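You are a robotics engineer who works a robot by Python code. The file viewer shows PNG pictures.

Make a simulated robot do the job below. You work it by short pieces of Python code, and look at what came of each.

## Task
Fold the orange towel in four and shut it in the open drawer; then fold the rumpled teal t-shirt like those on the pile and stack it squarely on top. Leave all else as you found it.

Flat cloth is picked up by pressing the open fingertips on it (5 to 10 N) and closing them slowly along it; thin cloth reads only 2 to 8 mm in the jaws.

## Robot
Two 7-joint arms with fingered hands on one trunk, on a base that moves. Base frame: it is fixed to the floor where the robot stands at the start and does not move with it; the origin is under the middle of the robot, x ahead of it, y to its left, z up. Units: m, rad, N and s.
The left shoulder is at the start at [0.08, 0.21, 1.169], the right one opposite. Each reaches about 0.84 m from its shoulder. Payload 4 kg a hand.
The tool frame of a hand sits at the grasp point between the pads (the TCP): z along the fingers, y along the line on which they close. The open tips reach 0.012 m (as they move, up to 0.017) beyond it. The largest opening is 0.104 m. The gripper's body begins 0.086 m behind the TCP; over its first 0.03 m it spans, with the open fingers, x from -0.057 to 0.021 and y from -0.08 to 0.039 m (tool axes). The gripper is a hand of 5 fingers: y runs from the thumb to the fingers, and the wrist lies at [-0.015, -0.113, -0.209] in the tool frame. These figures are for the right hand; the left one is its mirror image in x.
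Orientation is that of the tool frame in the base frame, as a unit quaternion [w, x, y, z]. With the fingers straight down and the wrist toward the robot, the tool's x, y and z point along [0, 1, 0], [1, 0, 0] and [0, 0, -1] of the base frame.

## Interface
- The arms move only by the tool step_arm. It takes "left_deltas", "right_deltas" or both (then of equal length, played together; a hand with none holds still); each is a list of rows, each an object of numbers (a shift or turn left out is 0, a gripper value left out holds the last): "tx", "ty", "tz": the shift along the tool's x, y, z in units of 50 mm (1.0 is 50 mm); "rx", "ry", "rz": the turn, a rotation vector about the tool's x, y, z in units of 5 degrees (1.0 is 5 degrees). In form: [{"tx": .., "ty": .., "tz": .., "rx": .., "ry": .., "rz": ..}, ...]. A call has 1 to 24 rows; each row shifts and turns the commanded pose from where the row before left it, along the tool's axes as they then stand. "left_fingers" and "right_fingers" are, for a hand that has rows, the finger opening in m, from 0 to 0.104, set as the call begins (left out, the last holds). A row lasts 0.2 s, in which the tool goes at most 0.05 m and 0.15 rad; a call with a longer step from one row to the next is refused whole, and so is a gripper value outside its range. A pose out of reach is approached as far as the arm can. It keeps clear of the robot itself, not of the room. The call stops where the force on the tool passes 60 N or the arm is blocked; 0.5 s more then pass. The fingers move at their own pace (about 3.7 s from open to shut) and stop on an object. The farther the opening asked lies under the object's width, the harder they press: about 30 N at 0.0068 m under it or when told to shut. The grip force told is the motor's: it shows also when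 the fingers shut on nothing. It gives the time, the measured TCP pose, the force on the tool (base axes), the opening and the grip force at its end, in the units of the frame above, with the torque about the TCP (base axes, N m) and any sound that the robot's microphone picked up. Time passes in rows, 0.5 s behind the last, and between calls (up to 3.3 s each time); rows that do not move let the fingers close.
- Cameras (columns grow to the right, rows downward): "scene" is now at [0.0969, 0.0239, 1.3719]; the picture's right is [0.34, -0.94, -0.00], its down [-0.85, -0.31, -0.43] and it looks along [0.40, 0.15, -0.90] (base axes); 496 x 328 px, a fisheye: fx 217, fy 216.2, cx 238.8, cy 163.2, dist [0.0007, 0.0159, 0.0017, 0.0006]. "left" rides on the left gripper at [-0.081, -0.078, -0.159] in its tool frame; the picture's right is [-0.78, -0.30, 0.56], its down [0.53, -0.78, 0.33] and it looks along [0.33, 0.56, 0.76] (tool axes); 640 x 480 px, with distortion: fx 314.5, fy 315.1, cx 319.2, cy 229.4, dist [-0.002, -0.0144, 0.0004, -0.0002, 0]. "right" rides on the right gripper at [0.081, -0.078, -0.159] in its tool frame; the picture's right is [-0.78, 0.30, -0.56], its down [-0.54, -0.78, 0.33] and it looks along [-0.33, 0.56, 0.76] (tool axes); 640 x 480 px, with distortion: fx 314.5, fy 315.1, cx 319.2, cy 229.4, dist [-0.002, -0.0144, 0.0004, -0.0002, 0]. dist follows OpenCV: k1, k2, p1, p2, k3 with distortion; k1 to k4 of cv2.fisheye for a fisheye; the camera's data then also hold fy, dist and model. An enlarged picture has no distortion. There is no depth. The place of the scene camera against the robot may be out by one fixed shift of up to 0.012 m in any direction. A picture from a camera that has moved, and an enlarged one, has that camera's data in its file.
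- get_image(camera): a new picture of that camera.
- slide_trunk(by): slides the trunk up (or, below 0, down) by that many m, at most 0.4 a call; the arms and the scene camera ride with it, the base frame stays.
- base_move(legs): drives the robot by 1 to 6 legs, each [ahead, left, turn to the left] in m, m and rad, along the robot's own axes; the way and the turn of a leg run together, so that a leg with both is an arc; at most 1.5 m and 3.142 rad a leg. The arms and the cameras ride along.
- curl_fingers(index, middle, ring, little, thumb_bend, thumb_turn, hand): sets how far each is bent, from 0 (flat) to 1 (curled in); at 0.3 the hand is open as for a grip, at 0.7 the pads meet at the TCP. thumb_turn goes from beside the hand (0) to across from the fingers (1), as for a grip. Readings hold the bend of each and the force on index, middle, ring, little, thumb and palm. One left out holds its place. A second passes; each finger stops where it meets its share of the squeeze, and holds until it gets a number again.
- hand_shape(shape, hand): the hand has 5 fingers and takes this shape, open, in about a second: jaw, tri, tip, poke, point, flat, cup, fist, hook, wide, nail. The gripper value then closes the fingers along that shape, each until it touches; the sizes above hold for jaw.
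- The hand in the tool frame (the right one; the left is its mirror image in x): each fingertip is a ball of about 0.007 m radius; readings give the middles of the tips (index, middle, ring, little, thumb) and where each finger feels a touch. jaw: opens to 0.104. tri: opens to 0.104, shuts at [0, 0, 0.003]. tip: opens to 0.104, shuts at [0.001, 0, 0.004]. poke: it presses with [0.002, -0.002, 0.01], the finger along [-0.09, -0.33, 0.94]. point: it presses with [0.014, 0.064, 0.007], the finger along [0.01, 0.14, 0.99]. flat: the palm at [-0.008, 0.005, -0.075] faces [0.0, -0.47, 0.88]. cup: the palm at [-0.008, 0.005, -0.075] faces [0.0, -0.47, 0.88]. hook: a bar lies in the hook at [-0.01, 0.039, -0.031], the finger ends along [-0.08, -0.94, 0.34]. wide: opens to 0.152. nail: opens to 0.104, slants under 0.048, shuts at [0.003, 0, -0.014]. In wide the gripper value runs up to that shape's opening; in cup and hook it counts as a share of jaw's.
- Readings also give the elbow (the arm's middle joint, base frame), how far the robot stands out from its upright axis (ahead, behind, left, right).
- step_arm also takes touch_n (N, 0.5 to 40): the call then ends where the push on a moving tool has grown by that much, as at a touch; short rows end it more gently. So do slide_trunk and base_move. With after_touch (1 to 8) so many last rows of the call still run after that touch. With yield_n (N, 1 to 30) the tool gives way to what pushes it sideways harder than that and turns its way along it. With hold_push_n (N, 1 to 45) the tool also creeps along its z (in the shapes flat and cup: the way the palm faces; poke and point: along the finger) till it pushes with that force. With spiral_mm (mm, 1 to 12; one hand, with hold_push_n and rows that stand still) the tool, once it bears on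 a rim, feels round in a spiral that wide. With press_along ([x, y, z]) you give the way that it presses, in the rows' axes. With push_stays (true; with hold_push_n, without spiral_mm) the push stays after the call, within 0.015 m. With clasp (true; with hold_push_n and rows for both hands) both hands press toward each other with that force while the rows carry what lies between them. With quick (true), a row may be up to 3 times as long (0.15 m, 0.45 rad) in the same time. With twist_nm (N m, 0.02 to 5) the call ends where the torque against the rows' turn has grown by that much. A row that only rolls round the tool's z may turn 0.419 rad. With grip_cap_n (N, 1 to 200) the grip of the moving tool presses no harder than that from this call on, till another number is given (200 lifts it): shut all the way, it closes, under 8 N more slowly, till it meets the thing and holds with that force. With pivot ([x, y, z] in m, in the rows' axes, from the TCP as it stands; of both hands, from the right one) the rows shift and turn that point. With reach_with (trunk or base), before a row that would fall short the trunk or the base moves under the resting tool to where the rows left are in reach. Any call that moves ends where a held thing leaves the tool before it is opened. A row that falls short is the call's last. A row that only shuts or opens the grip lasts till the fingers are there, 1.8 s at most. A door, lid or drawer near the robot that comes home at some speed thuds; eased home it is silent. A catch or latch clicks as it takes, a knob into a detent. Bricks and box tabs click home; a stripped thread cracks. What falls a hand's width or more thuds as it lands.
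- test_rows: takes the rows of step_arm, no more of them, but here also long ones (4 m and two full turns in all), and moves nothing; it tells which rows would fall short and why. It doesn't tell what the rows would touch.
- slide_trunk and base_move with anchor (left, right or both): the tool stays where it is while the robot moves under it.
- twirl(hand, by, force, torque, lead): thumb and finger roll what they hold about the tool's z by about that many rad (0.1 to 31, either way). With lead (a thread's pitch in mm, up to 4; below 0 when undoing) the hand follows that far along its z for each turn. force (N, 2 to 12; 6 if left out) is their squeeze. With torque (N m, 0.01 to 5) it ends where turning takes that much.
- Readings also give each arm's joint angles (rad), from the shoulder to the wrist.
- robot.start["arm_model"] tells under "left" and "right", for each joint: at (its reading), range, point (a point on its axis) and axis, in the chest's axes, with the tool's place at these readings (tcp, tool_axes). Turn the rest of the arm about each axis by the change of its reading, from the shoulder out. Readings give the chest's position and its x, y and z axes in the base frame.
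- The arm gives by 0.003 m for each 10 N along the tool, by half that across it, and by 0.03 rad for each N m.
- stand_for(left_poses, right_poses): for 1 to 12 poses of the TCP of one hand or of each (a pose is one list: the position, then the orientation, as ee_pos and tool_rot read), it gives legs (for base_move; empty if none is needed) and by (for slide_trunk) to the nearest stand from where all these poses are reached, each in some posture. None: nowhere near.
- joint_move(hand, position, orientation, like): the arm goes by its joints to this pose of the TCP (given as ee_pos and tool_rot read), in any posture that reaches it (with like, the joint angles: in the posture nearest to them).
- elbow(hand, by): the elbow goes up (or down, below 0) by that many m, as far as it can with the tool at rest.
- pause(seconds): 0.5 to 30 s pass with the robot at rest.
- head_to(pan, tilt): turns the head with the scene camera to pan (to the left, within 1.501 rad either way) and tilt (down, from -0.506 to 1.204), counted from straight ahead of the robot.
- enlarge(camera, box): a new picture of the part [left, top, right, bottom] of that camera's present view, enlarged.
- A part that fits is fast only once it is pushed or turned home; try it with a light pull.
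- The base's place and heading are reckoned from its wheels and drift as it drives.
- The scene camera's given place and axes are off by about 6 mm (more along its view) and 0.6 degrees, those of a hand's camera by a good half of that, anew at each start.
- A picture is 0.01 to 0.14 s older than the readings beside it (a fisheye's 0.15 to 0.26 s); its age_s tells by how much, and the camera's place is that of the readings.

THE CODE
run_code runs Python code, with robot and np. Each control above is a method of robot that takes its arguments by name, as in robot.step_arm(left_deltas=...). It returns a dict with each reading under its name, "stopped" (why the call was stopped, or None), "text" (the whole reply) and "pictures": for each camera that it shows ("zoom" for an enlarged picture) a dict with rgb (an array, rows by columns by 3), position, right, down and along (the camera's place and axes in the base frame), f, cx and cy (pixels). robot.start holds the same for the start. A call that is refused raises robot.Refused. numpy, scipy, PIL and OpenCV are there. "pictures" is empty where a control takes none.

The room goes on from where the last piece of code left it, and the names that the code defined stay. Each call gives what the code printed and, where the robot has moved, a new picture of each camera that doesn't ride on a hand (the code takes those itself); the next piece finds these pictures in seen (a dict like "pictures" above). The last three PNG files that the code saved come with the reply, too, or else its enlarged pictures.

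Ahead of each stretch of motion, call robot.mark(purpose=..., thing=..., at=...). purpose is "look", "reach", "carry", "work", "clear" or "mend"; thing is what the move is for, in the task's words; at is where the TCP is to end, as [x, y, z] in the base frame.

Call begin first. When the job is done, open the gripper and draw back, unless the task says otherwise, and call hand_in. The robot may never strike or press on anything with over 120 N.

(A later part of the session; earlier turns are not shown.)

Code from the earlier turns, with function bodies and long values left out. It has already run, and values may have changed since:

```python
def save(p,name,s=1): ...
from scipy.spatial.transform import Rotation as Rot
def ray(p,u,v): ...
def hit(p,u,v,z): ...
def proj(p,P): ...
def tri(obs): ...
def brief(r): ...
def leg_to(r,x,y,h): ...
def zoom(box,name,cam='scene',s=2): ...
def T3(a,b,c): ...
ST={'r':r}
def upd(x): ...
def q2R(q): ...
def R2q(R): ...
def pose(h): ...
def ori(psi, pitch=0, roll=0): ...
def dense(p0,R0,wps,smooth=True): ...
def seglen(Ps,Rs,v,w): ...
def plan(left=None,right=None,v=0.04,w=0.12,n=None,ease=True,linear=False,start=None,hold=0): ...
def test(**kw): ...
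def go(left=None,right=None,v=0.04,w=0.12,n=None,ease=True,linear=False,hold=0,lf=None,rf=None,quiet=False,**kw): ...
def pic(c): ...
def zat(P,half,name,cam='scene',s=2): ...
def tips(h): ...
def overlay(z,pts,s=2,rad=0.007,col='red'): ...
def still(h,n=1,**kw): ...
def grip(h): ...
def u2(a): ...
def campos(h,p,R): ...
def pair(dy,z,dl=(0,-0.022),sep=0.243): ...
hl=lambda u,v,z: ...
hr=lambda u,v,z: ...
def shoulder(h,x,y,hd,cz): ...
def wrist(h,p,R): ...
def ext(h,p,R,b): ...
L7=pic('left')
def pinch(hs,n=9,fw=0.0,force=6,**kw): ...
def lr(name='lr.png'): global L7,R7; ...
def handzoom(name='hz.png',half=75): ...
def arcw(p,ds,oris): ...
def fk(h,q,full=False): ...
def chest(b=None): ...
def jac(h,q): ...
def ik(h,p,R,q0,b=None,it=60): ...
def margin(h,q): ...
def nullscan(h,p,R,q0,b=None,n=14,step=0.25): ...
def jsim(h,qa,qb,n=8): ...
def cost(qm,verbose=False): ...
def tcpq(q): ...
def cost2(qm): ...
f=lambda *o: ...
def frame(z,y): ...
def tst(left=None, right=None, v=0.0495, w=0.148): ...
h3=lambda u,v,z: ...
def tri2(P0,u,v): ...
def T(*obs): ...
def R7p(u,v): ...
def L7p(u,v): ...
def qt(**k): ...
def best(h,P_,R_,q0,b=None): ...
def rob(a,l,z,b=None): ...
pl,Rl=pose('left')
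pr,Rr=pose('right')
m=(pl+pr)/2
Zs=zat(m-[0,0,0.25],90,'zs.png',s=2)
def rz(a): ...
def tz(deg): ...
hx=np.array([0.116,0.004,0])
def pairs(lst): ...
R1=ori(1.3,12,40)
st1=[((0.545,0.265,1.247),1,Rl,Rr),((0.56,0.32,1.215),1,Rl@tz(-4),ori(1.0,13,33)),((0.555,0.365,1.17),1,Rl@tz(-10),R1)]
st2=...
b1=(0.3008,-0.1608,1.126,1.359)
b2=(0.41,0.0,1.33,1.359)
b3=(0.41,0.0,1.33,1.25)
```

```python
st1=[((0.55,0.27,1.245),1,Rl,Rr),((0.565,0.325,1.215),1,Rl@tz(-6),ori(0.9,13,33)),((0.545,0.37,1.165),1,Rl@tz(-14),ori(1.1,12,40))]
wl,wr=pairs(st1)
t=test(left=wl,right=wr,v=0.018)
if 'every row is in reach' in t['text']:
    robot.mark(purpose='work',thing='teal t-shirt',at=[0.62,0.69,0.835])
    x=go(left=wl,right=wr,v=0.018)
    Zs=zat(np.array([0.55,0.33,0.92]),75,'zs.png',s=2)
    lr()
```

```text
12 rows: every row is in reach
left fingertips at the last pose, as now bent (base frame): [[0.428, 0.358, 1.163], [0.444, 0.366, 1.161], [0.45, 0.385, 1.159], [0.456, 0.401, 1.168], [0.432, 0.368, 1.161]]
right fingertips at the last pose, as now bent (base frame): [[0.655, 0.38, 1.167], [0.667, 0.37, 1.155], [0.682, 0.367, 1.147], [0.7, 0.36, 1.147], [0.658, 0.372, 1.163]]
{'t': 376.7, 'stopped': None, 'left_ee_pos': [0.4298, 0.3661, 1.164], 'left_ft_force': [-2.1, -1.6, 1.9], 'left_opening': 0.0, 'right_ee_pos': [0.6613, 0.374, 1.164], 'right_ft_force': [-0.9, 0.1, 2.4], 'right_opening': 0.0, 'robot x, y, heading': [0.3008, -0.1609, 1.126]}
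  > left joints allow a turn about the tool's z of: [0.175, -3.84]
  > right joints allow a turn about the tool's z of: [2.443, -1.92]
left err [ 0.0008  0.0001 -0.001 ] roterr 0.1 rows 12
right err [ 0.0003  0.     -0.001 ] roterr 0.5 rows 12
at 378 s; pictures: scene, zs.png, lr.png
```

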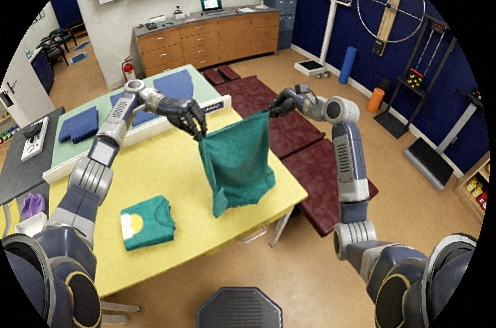

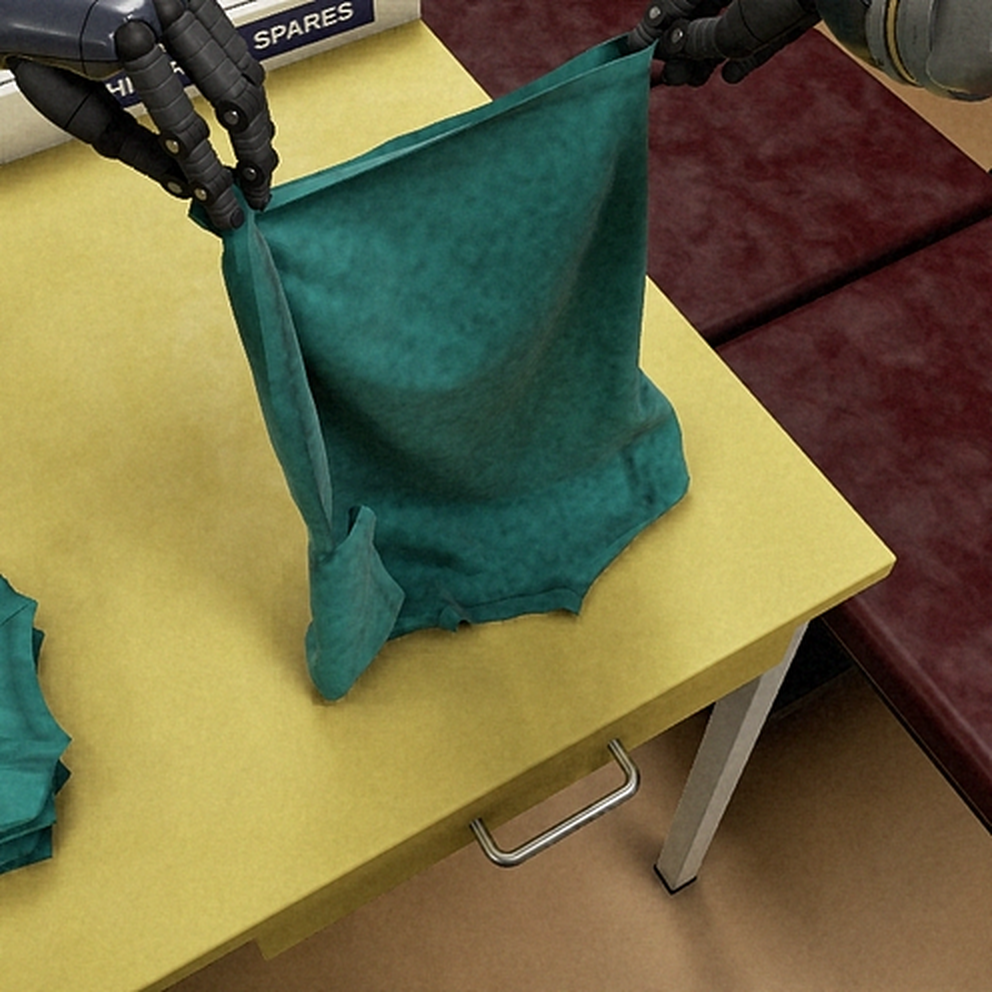

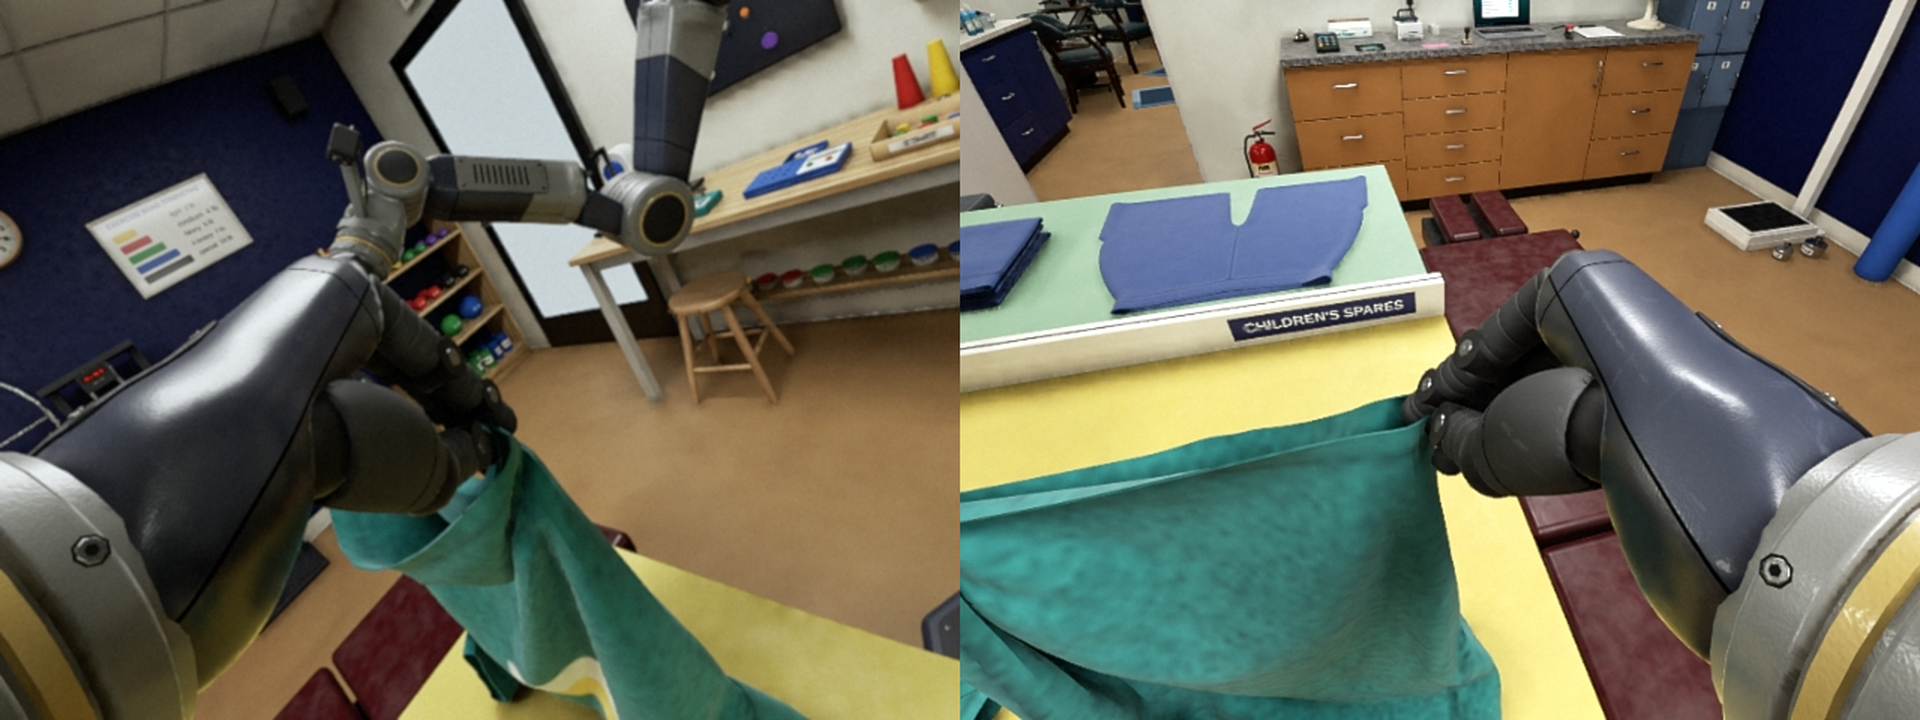

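```python
for nm,uv in [('cuff up',(465,652)),('cuff low',(500,700))]:
    print(nm,[hit(L7,uv[0]/1.5,uv[1]/1.5,z).round(3).tolist() for z in (0.805,0.83,0.86,0.89)])
for nm,uv,z in [('sh corner',(688,495),0.805),('fold',(680,425),0.83),('collar R',(580,615),0.805),('collar L',(455,630),0.805),('L low',(335,700),0.805)]:
    print(nm,hit(Zs,uv[0]/2,uv[1]/2,z).round(3))
print(T((Zs,640,370),R7p(1461,618)),T((Zs,680,425),R7p(1497,675)))
ZL=zoom([260,380,420,480],'zl.png','left',2)
```

```text
cuff up [[0.761, 0.411, 0.805], [0.733, 0.412, 0.83], [0.7, 0.413, 0.86], [0.666, 0.415, 0.89]]
cuff low [[0.678, 0.418, 0.805], [0.655, 0.419, 0.83], [0.627, 0.419, 0.86], [0.6, 0.42, 0.89]]
sh corner [0.701 0.323 0.805]
fold [0.716 0.364 0.83 ]
collar R [0.588 0.273 0.805]
collar L [0.508 0.299 0.805]
L low [0.419 0.287 0.805]
(array([0.6844, 0.3878, 0.8872]), [0.0051, 0.0051]) (array([0.7067, 0.3556, 0.8465]), [0.0013, 0.0013])
at 378 s; pictures: zl.png
```

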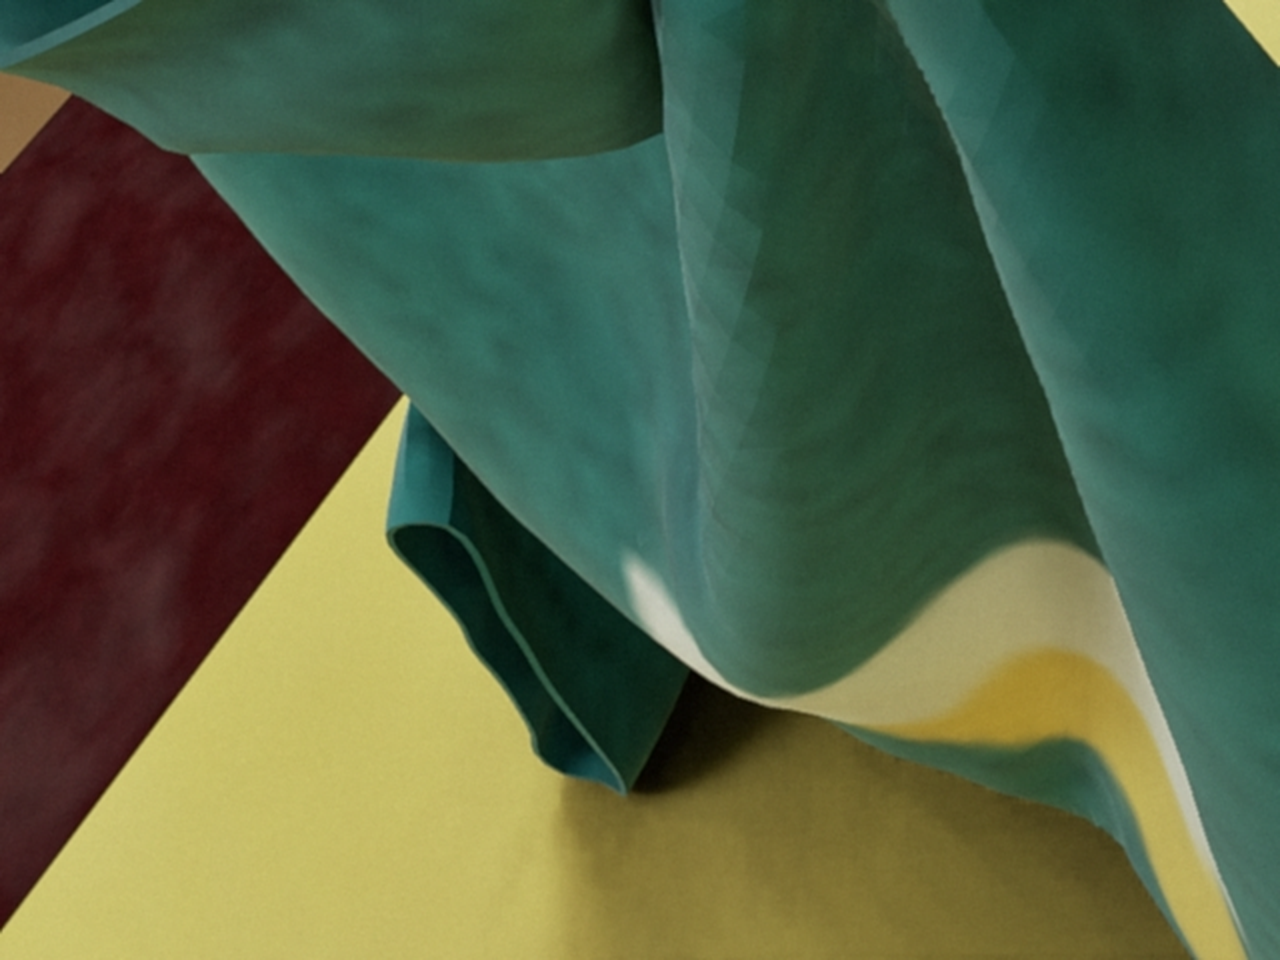

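```python
st=[((0.50,0.368,1.172),1,Rl@tz(-16),ori(1.15,12,40)),((0.435,0.372,1.16),1,Rl@tz(-18),ori(1.2,12,40))]
wl,wr=pairs(st)
t=test(left=wl,right=wr,v=0.02)
if 'every row is in reach' in t['text']:
    x=go(left=wl,right=wr,v=0.02)
    Zs=zat(np.array([0.50,0.33,0.92]),75,'zs.png',s=2)
    lr()
```

```text
8 rows: every row is in reach
left fingertips at the last pose, as now bent (base frame): [[0.317, 0.36, 1.159], [0.333, 0.368, 1.157], [0.338, 0.388, 1.154], [0.343, 0.404, 1.162], [0.32, 0.37, 1.156]]
right fingertips at the last pose, as now bent (base frame): [[0.544, 0.38, 1.163], [0.556, 0.363, 1.154], [0.572, 0.37, 1.143], [0.591, 0.366, 1.143], [0.554, 0.378, 1.161]]
{'t': 380.5, 'stopped': None, 'left_ee_pos': [0.3189, 0.3676, 1.1596], 'left_ft_force': [-0.3, -3.0, 2.6], 'left_opening': 0.0, 'right_ee_pos': [0.5512, 0.3747, 1.1602], 'right_ft_force': [-0.8, 0.0, -2.0], 'right_opening': 0.0, 'robot x, y, heading': [0.3008, -0.1609, 1.126]}
  > left joints allow a turn about the tool's z of: [0.0, -4.014]
  > right joints allow a turn about the tool's z of: [2.967, -2.443]
left err [-0.0001 -0.0004 -0.0004] roterr 0.3 rows 8
right err [ 0.0002 -0.0013  0.0002] roterr 0.4 rows 8
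at 381 s; pictures: scene, zs.png, lr.png
```

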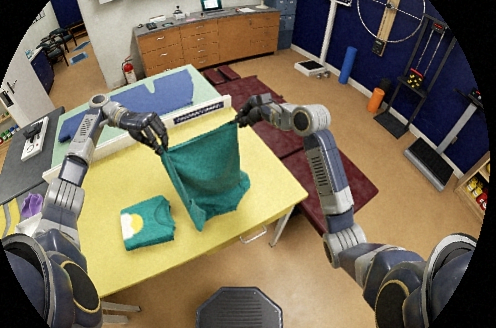

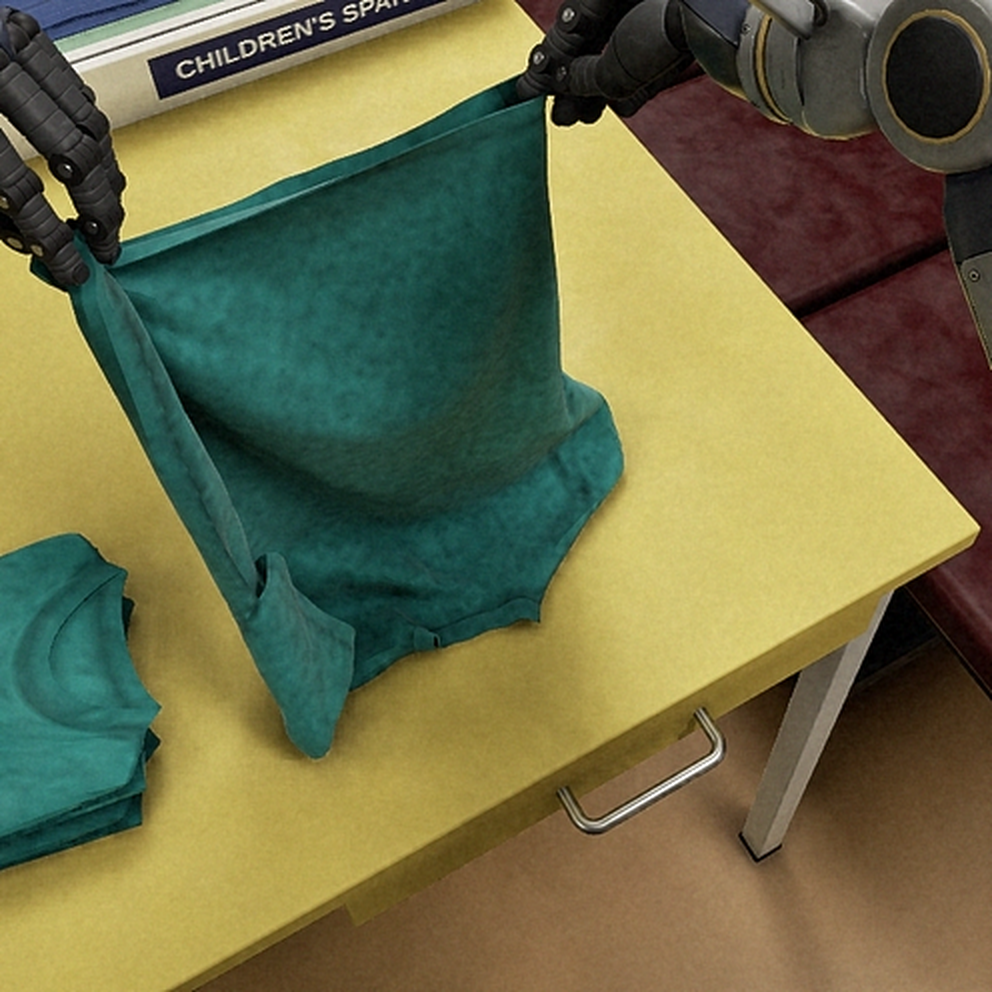

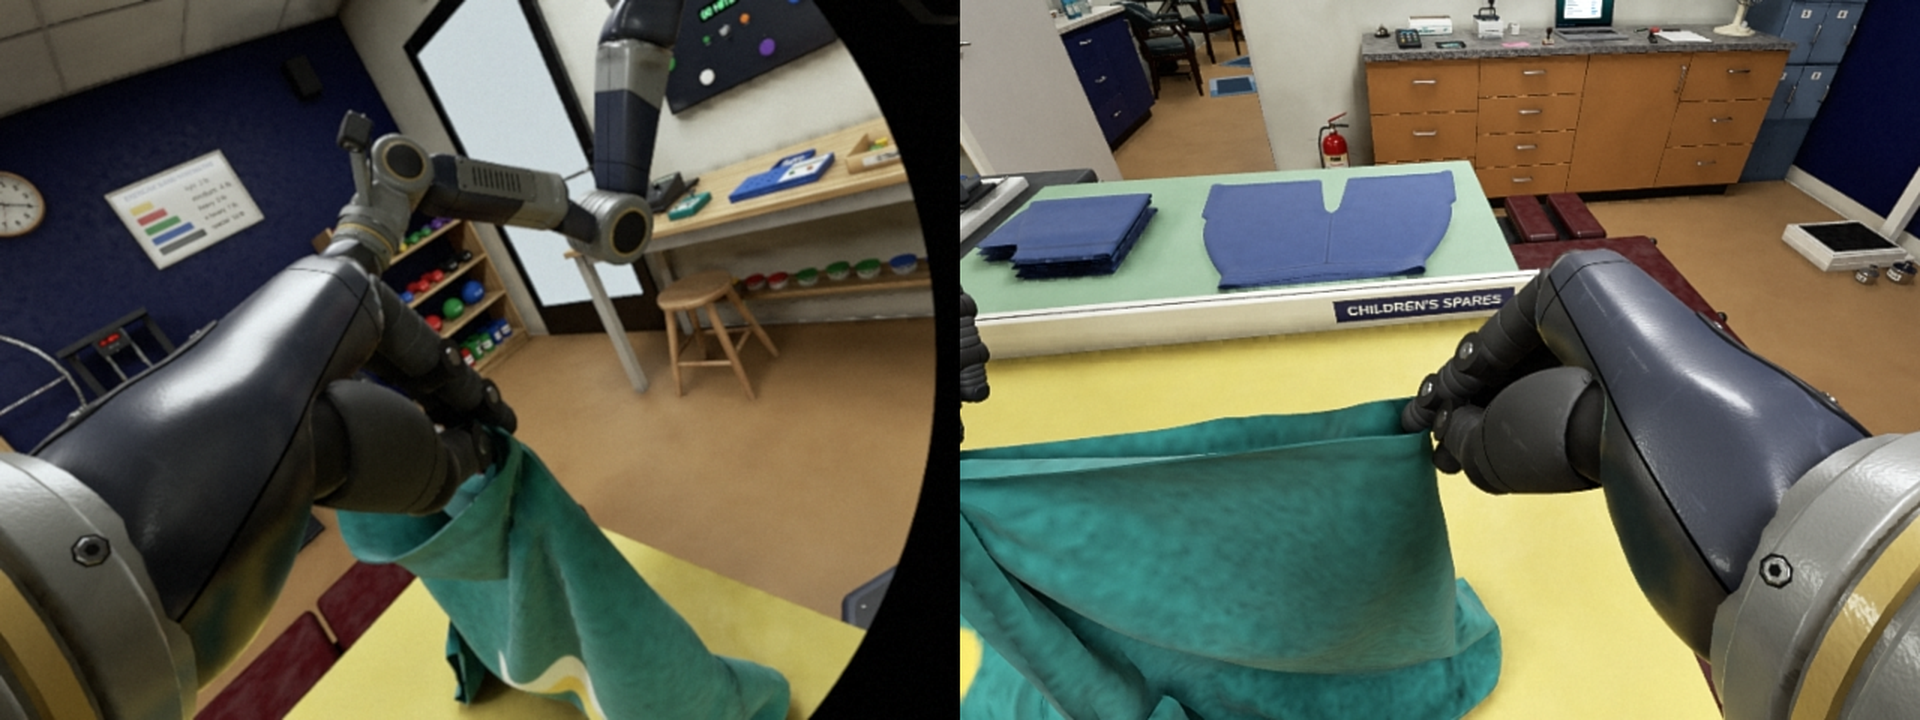

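```python
for nm,uv in [('cuff up',(447,655)),('cuff low',(468,704))]:
    print(nm,[hit(L7,uv[0]/1.5,uv[1]/1.5,z).round(3).tolist() for z in (0.805,0.83,0.86,0.885)])
for nm,uv,z in [('sh corner',(622,475),0.805),('fold',(607,400),0.84),('collar R',(541,622),0.805),('collar L',(420,650),0.805),('L low',(318,757),0.805)]:
    print(nm,hit(Zs,uv[0]/2,uv[1]/2,z).round(3))
print(T((Zs,565,372),R7p(1462,578)),T((Zs,607,400),R7p(1498,625)))
ZL=zoom([240,380,400,480],'zl.png','left',2)
ZR=zoom([240,220,400,340],'zr.png','right',2); print(ST['r']['right_finger forces'],ST['r']['right_bend'],ST['r']['right_finger_force'],ST['r']['right_fingertips'])
```

```text
cuff up [[0.635, 0.435, 0.805], [0.608, 0.434, 0.83], [0.576, 0.434, 0.86], [0.549, 0.433, 0.885]]
cuff low [[0.567, 0.447, 0.805], [0.544, 0.446, 0.83], [0.516, 0.445, 0.86], [0.493, 0.443, 0.885]]
sh corner [0.6   0.362 0.805]
fold [0.607 0.403 0.84 ]
collar R [0.5   0.284 0.805]
collar L [0.422 0.3   0.805]
L low [0.339 0.261 0.805]
(array([0.5808, 0.4316, 0.8581]), [0.0072, 0.0072]) (array([0.6053, 0.3996, 0.8451]), [0.0002, 0.0002])
[0.1, 0.1, 0.1, 0.0, 0.0, 0.0] [0.71, 0.75, 0.72, 0.72, 0.76, 1.0] 30.6 [[0.0067, 0.0007, 0.0041], [-0.0111, -0.0099, -0.0021], [-0.0281, 0.0, -0.0002], [-0.0428, 0.0021, -0.0119], [-0.0004, 0.0068, -0.0024]]
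at 381 s; pictures: zl.png, zr.png
```

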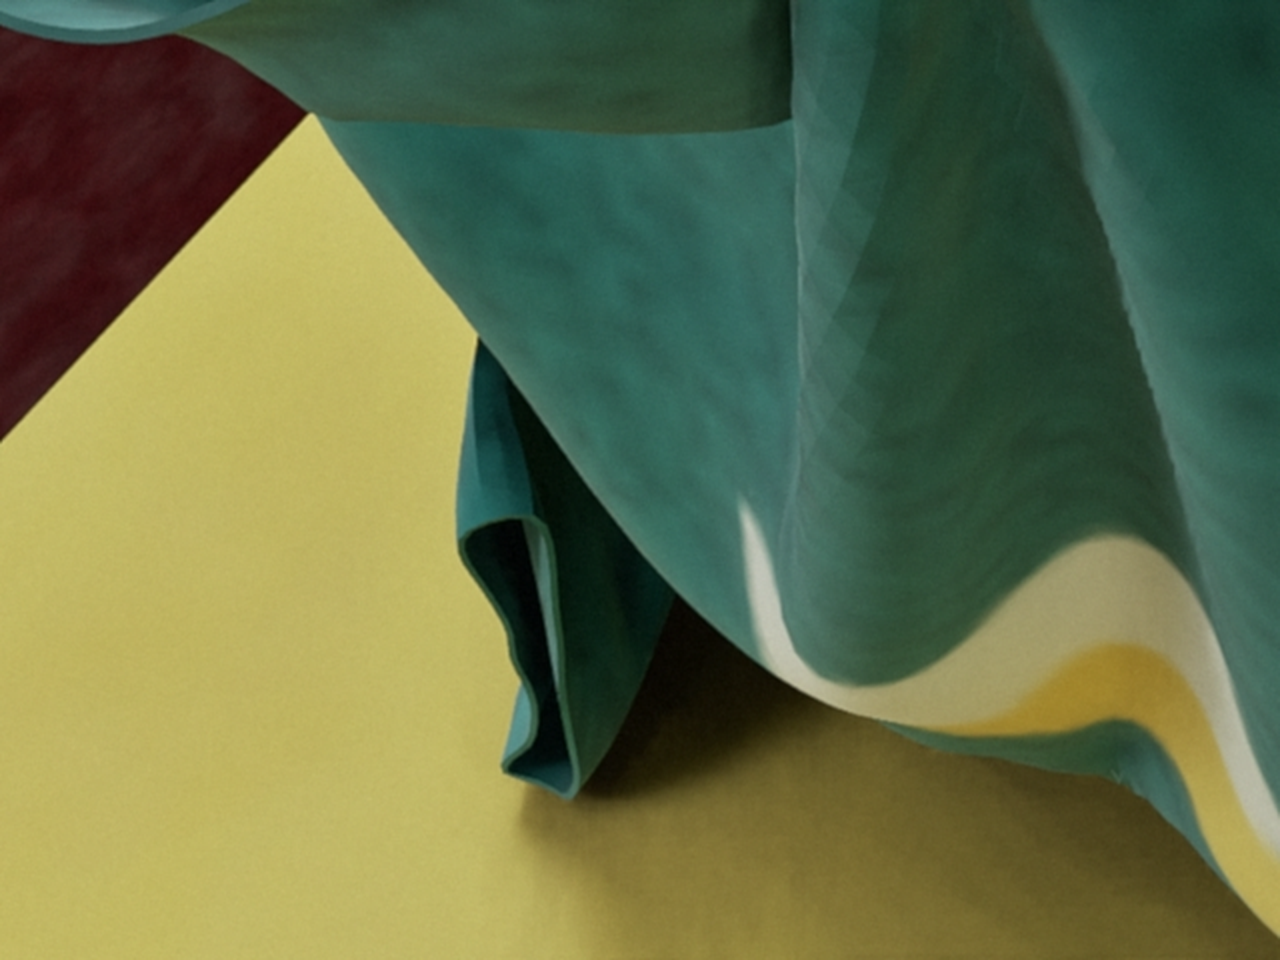

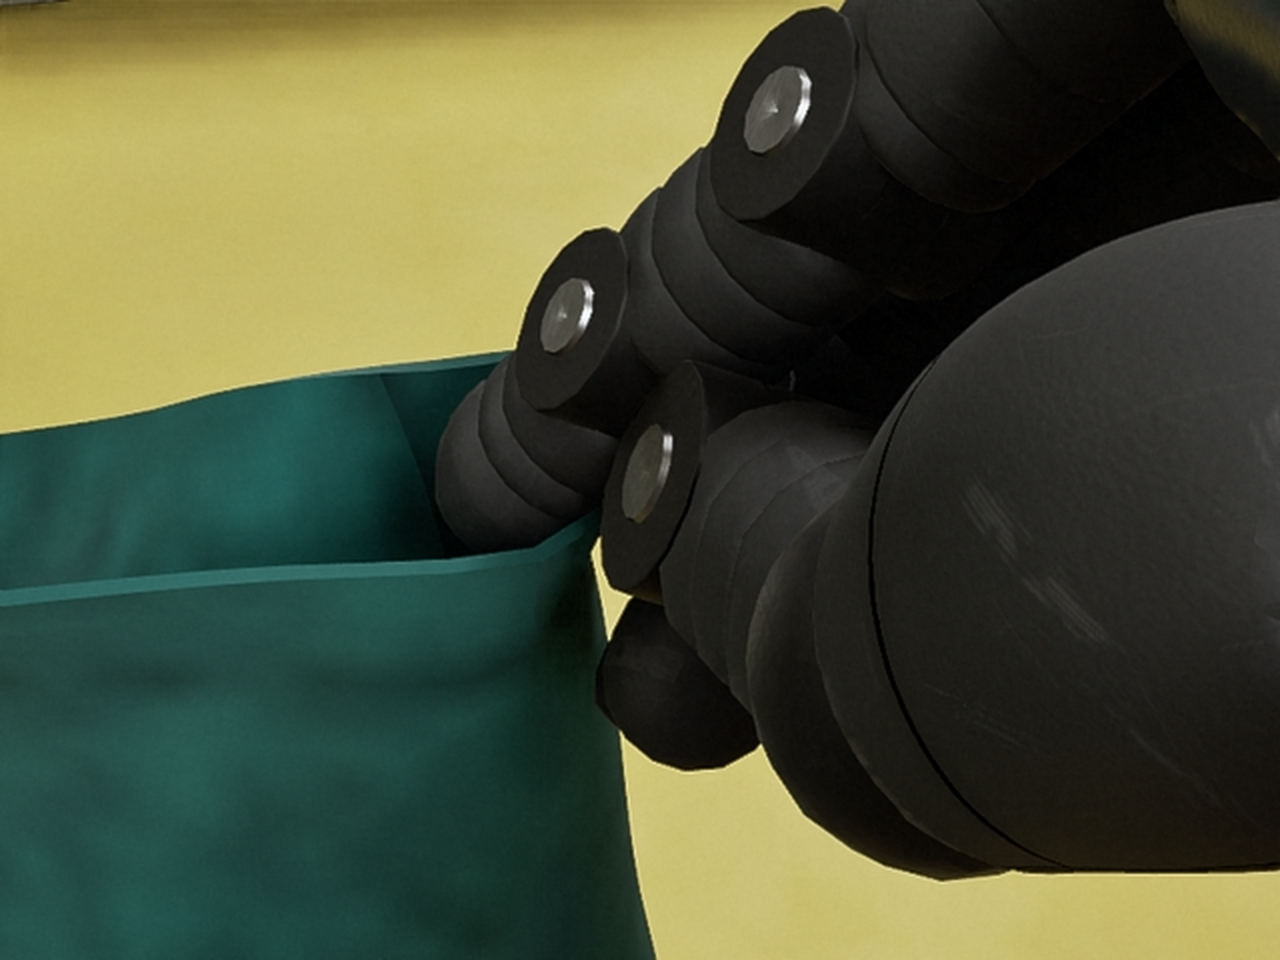

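```python
st=[((0.46,0.43,1.115),1,Rl@tz(-42),ori(1.65,10,48))]
wl,wr=pairs(st)
t=test(left=wl,right=wr,v=0.02)
b2=(0.42,0.0,1.42,1.359); b3=(0.42,0.0,1.42,1.23)
for h,w_ in(('left',wl),('right',wr)):
    q=np.array(ST['r'][h+'_joint angles'])
    for b in (None,b2,b3):
        q,e,el=ik(h,*w_[0],q,b); print(h,q.round(2),round(e,3),round(margin(h,q).min(),2),el.round(2),best(h,*w_[0],q,b)[0])
if 'every row is in reach' in t['text']:
    x=go(left=wl,right=wr,v=0.02)
    x=upd(robot.base_move(legs=[leg_to(x,*b2[:3])],anchor='both')); brief(x); print(np.round(x['left_joint angles'],2),np.round(x['right_joint angles'],2))
    Zs=zat(np.array([0.47,0.38,0.92]),90,'zs.png',s=2)
```

```text
6 rows: every row is in reach
left fingertips at the last pose, as now bent (base frame): [[0.345, 0.418, 1.116], [0.355, 0.431, 1.108], [0.354, 0.45, 1.103], [0.354, 0.468, 1.108], [0.344, 0.428, 1.111]]
right fingertips at the last pose, as now bent (base frame): [[0.569, 0.433, 1.119], [0.585, 0.426, 1.108], [0.594, 0.439, 1.095], [0.613, 0.443, 1.093], [0.577, 0.441, 1.117]]
left [ 0.58  1.19 -1.    0.45  2.11 -1.81 -1.34] 0.0 0.2 [0.09 0.27 1.24] 0.26
left [ 0.81  0.92 -1.11  1.18  2.06 -1.8  -1.1 ] 0.0 0.2 [0.07 0.28 1.17] 0.39
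left [ 0.78  1.12 -0.97  1.3   2.24 -1.82 -0.8 ] 0.0 0.19 [0.05 0.31 1.09] 0.34
right [ 0.12  1.03 -0.41  0.63  1.42 -1.19 -0.38] 0.0 0.6 [0.66 0.03 1.19] 0.6
right [ 0.68  0.21 -0.49  1.88  1.06 -1.4   0.03] 0.0 0.6 [0.68 0.07 1.06] 0.68
right [ 0.62  0.59 -0.45  2.    1.16 -1.55  0.48] 0.0 0.46 [0.75 0.15 0.97] 0.57
{'t': 382.3, 'stopped': None, 'left_ee_pos': [0.3439, 0.4269, 1.1151], 'left_ft_force': [-1.7, -3.1, 1.0], 'left_opening': 0.0, 'right_ee_pos': [0.5759, 0.434, 1.1158], 'right_ft_force': [-3.0, 0.0, -0.2], 'right_opening': 0.0, 'robot x, y, heading': [0.3008, -0.1609, 1.126]}
  > left joints allow a turn about the tool's z of: [0.175, -3.316]
  > right joints allow a turn about the tool's z of: [1.745, -0.349]
left err [-0.0001  0.0009  0.0001] roterr 0.4 rows 6
right err [-0.0001  0.      0.0008] roterr 0.3 rows 6
{'t': 387.4, 'stopped': None, 'left_ee_pos': [0.3411, 0.4266, 1.1156], 'left_ft_force': [-0.8, -4.4, 1.4], 'left_opening': 0.0, 'right_ee_pos': [0.573, 0.4363, 1.1157], 'right_ft_force': [-0.9, 0.1, -0.3], 'right_opening': 0.0, 'robot x, y, heading': [0.419, -0.0012, 1.431]}
[ 0.82  0.92 -1.11  1.2   2.06 -1.79 -1.09] [ 0.56  0.19 -0.33  1.9   1.05 -1.45  0.  ]
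at 388 s; pictures: scene, zs.png
```

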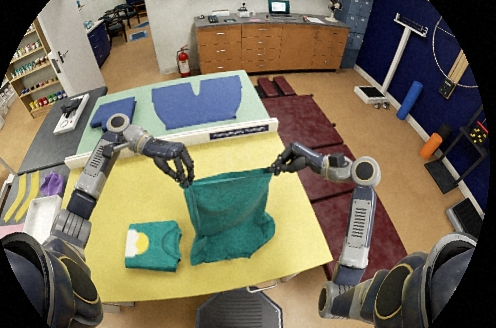

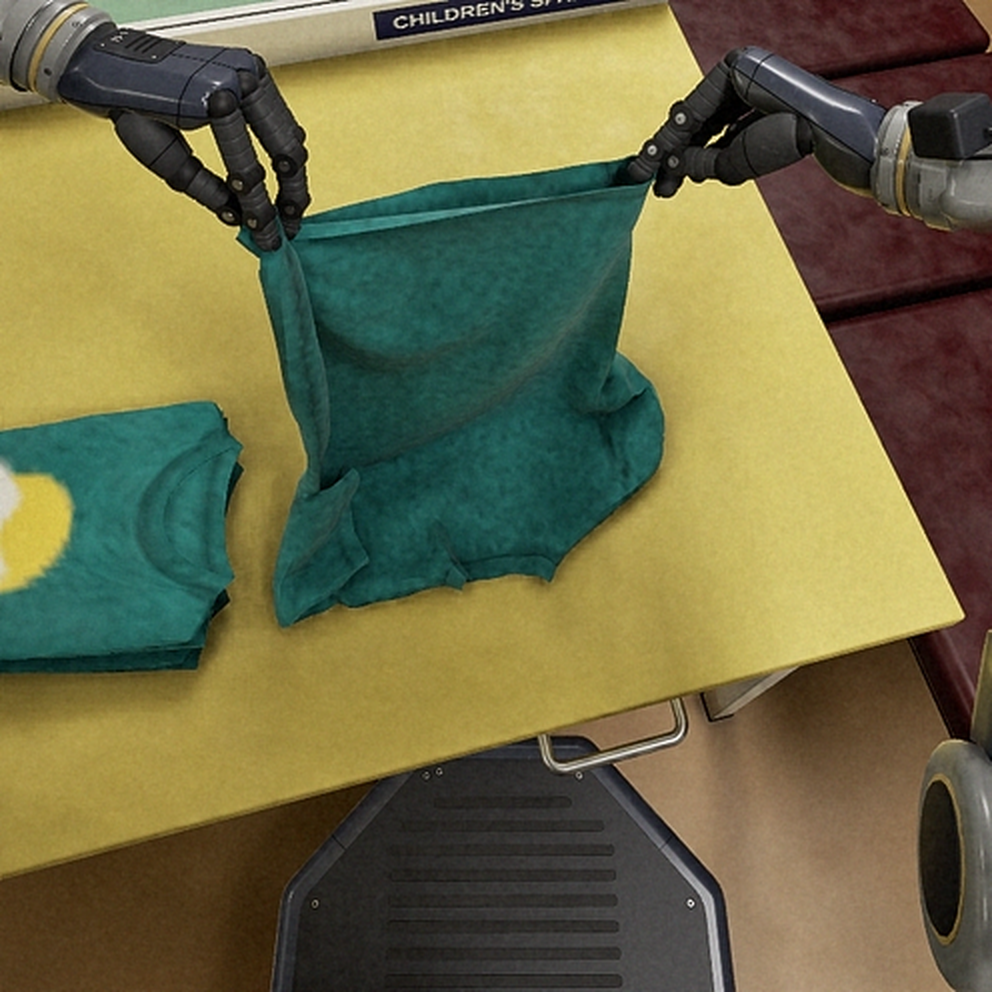

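```python
x=upd(robot.slide_trunk(by=-0.13,anchor='both')); brief(x)
pl,Rl=pose('left'); pr,Rr=pose('right')
wl=[(np.array([0.36,0.53,1.03]),ori(0.15,33,-22)),(np.array([0.378,0.635,0.94]),ori(0.55,33,-22)),(np.array([0.393,0.73,0.855]),ori(0.9,33,-22))]
wr=[(np.array([0.592,0.53,1.03]),ori(1.6,14,40)),(np.array([0.61,0.632,0.94]),ori(1.6,20,32)),(np.array([0.625,0.72,0.855]),ori(1.6,25,25))]
t=test(left=wl,right=wr,v=0.03)
if 'every row is in reach' in t['text']:
    x=go(left=wl,right=wr,v=0.03); print(np.round(x['left_joint angles'],2),np.round(x['right_joint angles'],2))
    Zs=zat(np.array([0.49,0.48,0.8]),90,'zs.png',s=2); lr()
```

```text
{'t': 390.5, 'stopped': None, 'left_ee_pos': [0.3411, 0.4264, 1.1162], 'left_ft_force': [-1.1, -4.0, 1.4], 'left_opening': 0.0, 'right_ee_pos': [0.573, 0.4364, 1.1158], 'right_ft_force': [-0.5, -0.5, 1.3], 'right_opening': 0.0, 'robot x, y, heading': [0.419, -0.0012, 1.431]}
15 rows: every row is in reach
left fingertips at the last pose, as now bent (base frame): [[0.401, 0.729, 0.855], [0.394, 0.744, 0.849], [0.377, 0.752, 0.845], [0.361, 0.761, 0.851], [0.391, 0.732, 0.851]]
right fingertips at the last pose, as now bent (base frame): [[0.616, 0.719, 0.854], [0.634, 0.713, 0.848], [0.649, 0.726, 0.843], [0.668, 0.727, 0.848], [0.626, 0.727, 0.86]]
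{'t': 394.2, 'stopped': None, 'left_ee_pos': [0.3932, 0.731, 0.8545], 'left_ft_force': [-0.7, -1.2, -1.1], 'left_opening': 0.0, 'right_ee_pos': [0.6243, 0.7198, 0.8538], 'right_ft_force': [-1.3, -2.5, 1.0], 'right_opening': 0.0, 'robot x, y, heading': [0.419, -0.0013, 1.431]}
  > left joints allow a turn about the tool's z of: [0.0, -0.349]
  > right joints allow a turn about the tool's z of: [0.0, -0.349]
left err [ 0.0002  0.001  -0.0005] roterr 0.2 rows 15
right err [-0.0007 -0.0002 -0.0012] roterr 0.1 rows 15
[ 0.28  0.98 -0.72  0.26  2.12 -0.89 -1.5 ] [ 0.15  0.79 -0.3   0.63  1.27 -0.55 -0.78]
at 394 s; pictures: scene, zs.png, lr.png
```

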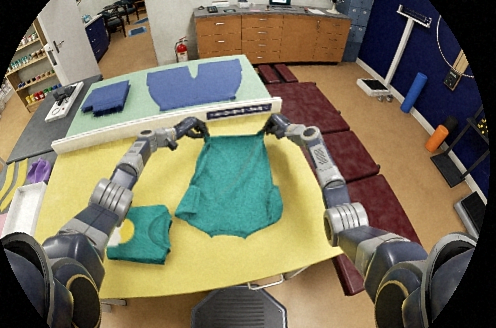

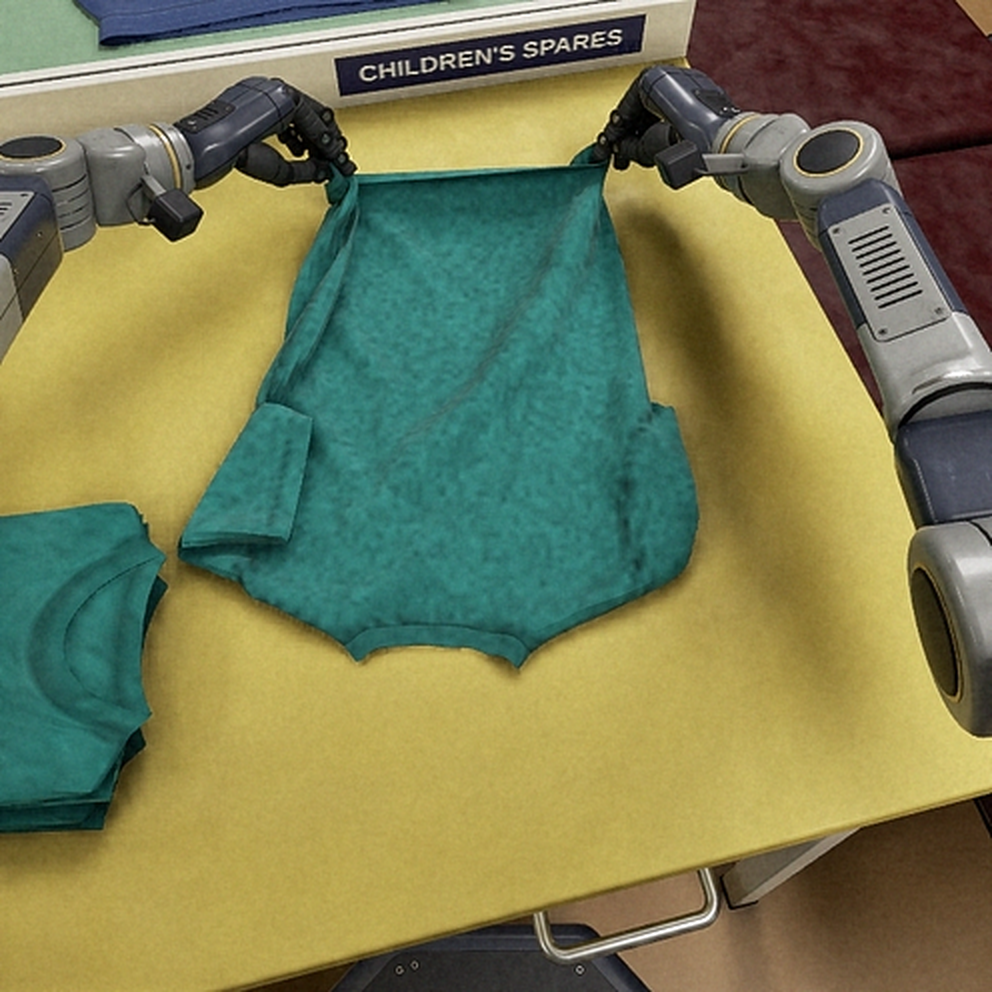

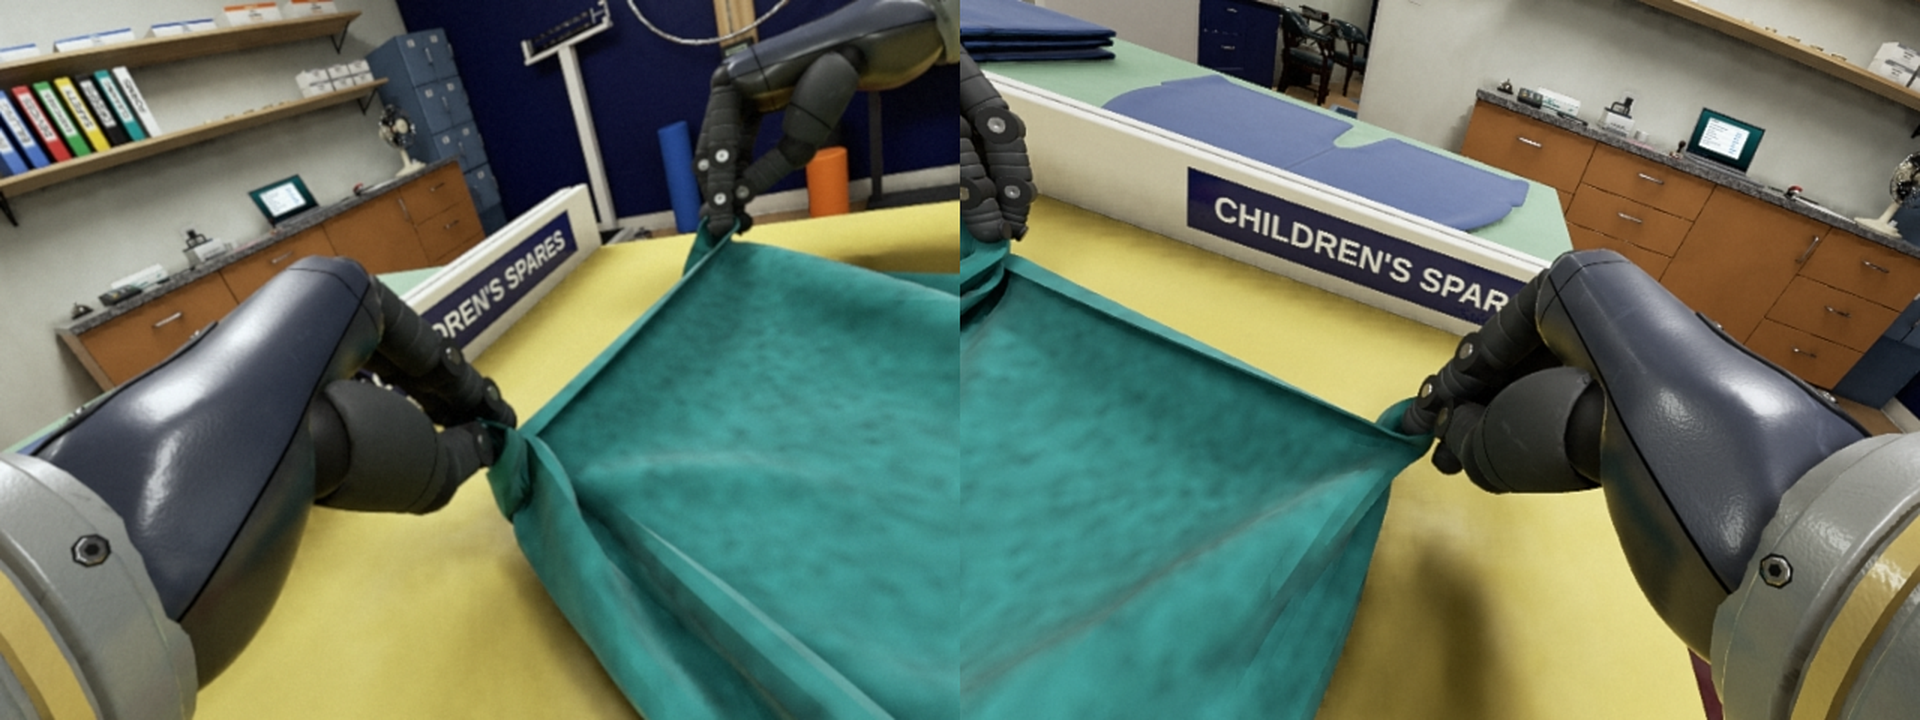

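```python
def H(p,u,v,z=0.805): return hit(p,u/2,v/2,z).round(3)
for nm,uv,z in [('collar L',(358,660),.805),('collar R',(520,672),.805),('sh L',(178,555),.81),('sh R',(690,575),.81),('R bulge',(698,510),.815),('R sl end',(672,406),.815),('R underarm',(650,402),.81),('L underarm',(260,405),.81),('cuff a',(313,418),.815),('cuff b',(291,540),.815),('pile collar far',(166,558),.85),('pile collar near',(151,715),.85),('pile FR',(135,505),.85),('pile NR',(105,795),.845),('table edge',(540,912),.799)]:
    print(nm,H(Zs,*uv,z))
```

```text
collar L [0.382 0.343 0.805]
collar R [0.483 0.322 0.805]
sh L [0.265 0.429 0.81 ]
sh R [0.606 0.368 0.81 ]
R bulge [0.622 0.411 0.815]
R sl end [0.625 0.496 0.815]
R underarm [0.611 0.505 0.81 ]
L underarm [0.32  0.542 0.81 ]
cuff a [0.36  0.522 0.815]
cuff b [0.342 0.427 0.815]
pile collar far [0.268 0.409 0.85 ]
pile collar near [0.266 0.313 0.85 ]
pile FR [0.246 0.449 0.85 ]
pile NR [0.242 0.274 0.845]
table edge [0.474 0.192 0.799]
at 394 s; pictures: none, as the robot has not moved
```

```python
x=upd(robot.base_move(legs=[leg_to(ST['r'],0.525,0.005,1.44)])); brief(x)
Zs=zat(np.array([0.56,0.48,0.8]),90,'zs.png',s=2)
```

```text
{'t': 396.0, 'stopped': None, 'left_ee_pos': [0.4934, 0.737, 0.8542], 'left_ft_force': [-1.5, -1.2, -1.0], 'left_opening': 0.0, 'right_ee_pos': [0.7247, 0.7287, 0.8536], 'right_ft_force': [-2.0, -2.0, -2.5], 'right_opening': 0.0, 'robot x, y, heading': [0.5236, 0.0063, 1.443]}
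at 396 s; pictures: scene, zs.png
```

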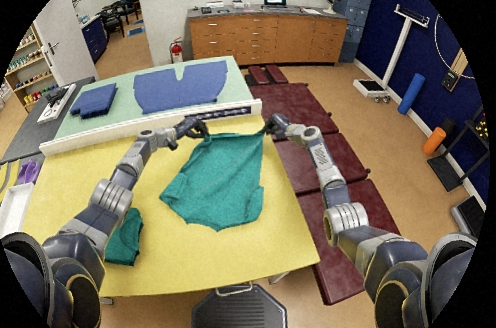

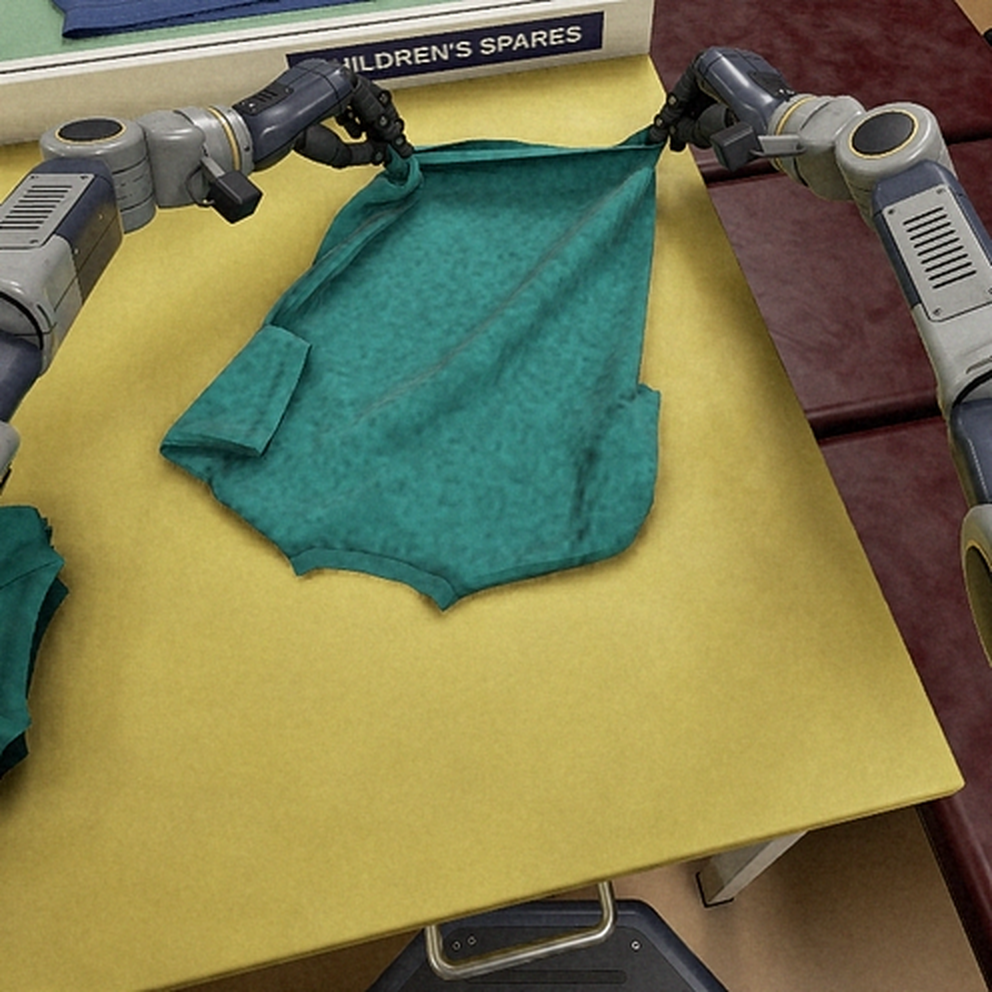

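```python
for nm,uv,z in [('collar L',(298,574),.805),('collar R',(444,610),.805),('sh L',(160,450),.81),('sh R',(628,548),.81),('R sl end',(658,392),.815),('R underarm',(640,385),.81),('L underarm',(270,323),.81),('table R edge',(817,438),.799),('table R2',(700,172),.799)]:
    print(nm,H(Zs,*uv,z))
```

```text
collar L [0.409 0.402 0.805]
collar R [0.505 0.365 0.805]
sh L [0.308 0.506 0.81 ]
sh R [0.631 0.39  0.81 ]
R sl end [0.674 0.506 0.815]
R underarm [0.663 0.517 0.81 ]
L underarm [0.382 0.61  0.81 ]
table R edge [0.787 0.461 0.799]
table R2 [0.762 0.741 0.799]
at 396 s; pictures: none, as the robot has not moved
```

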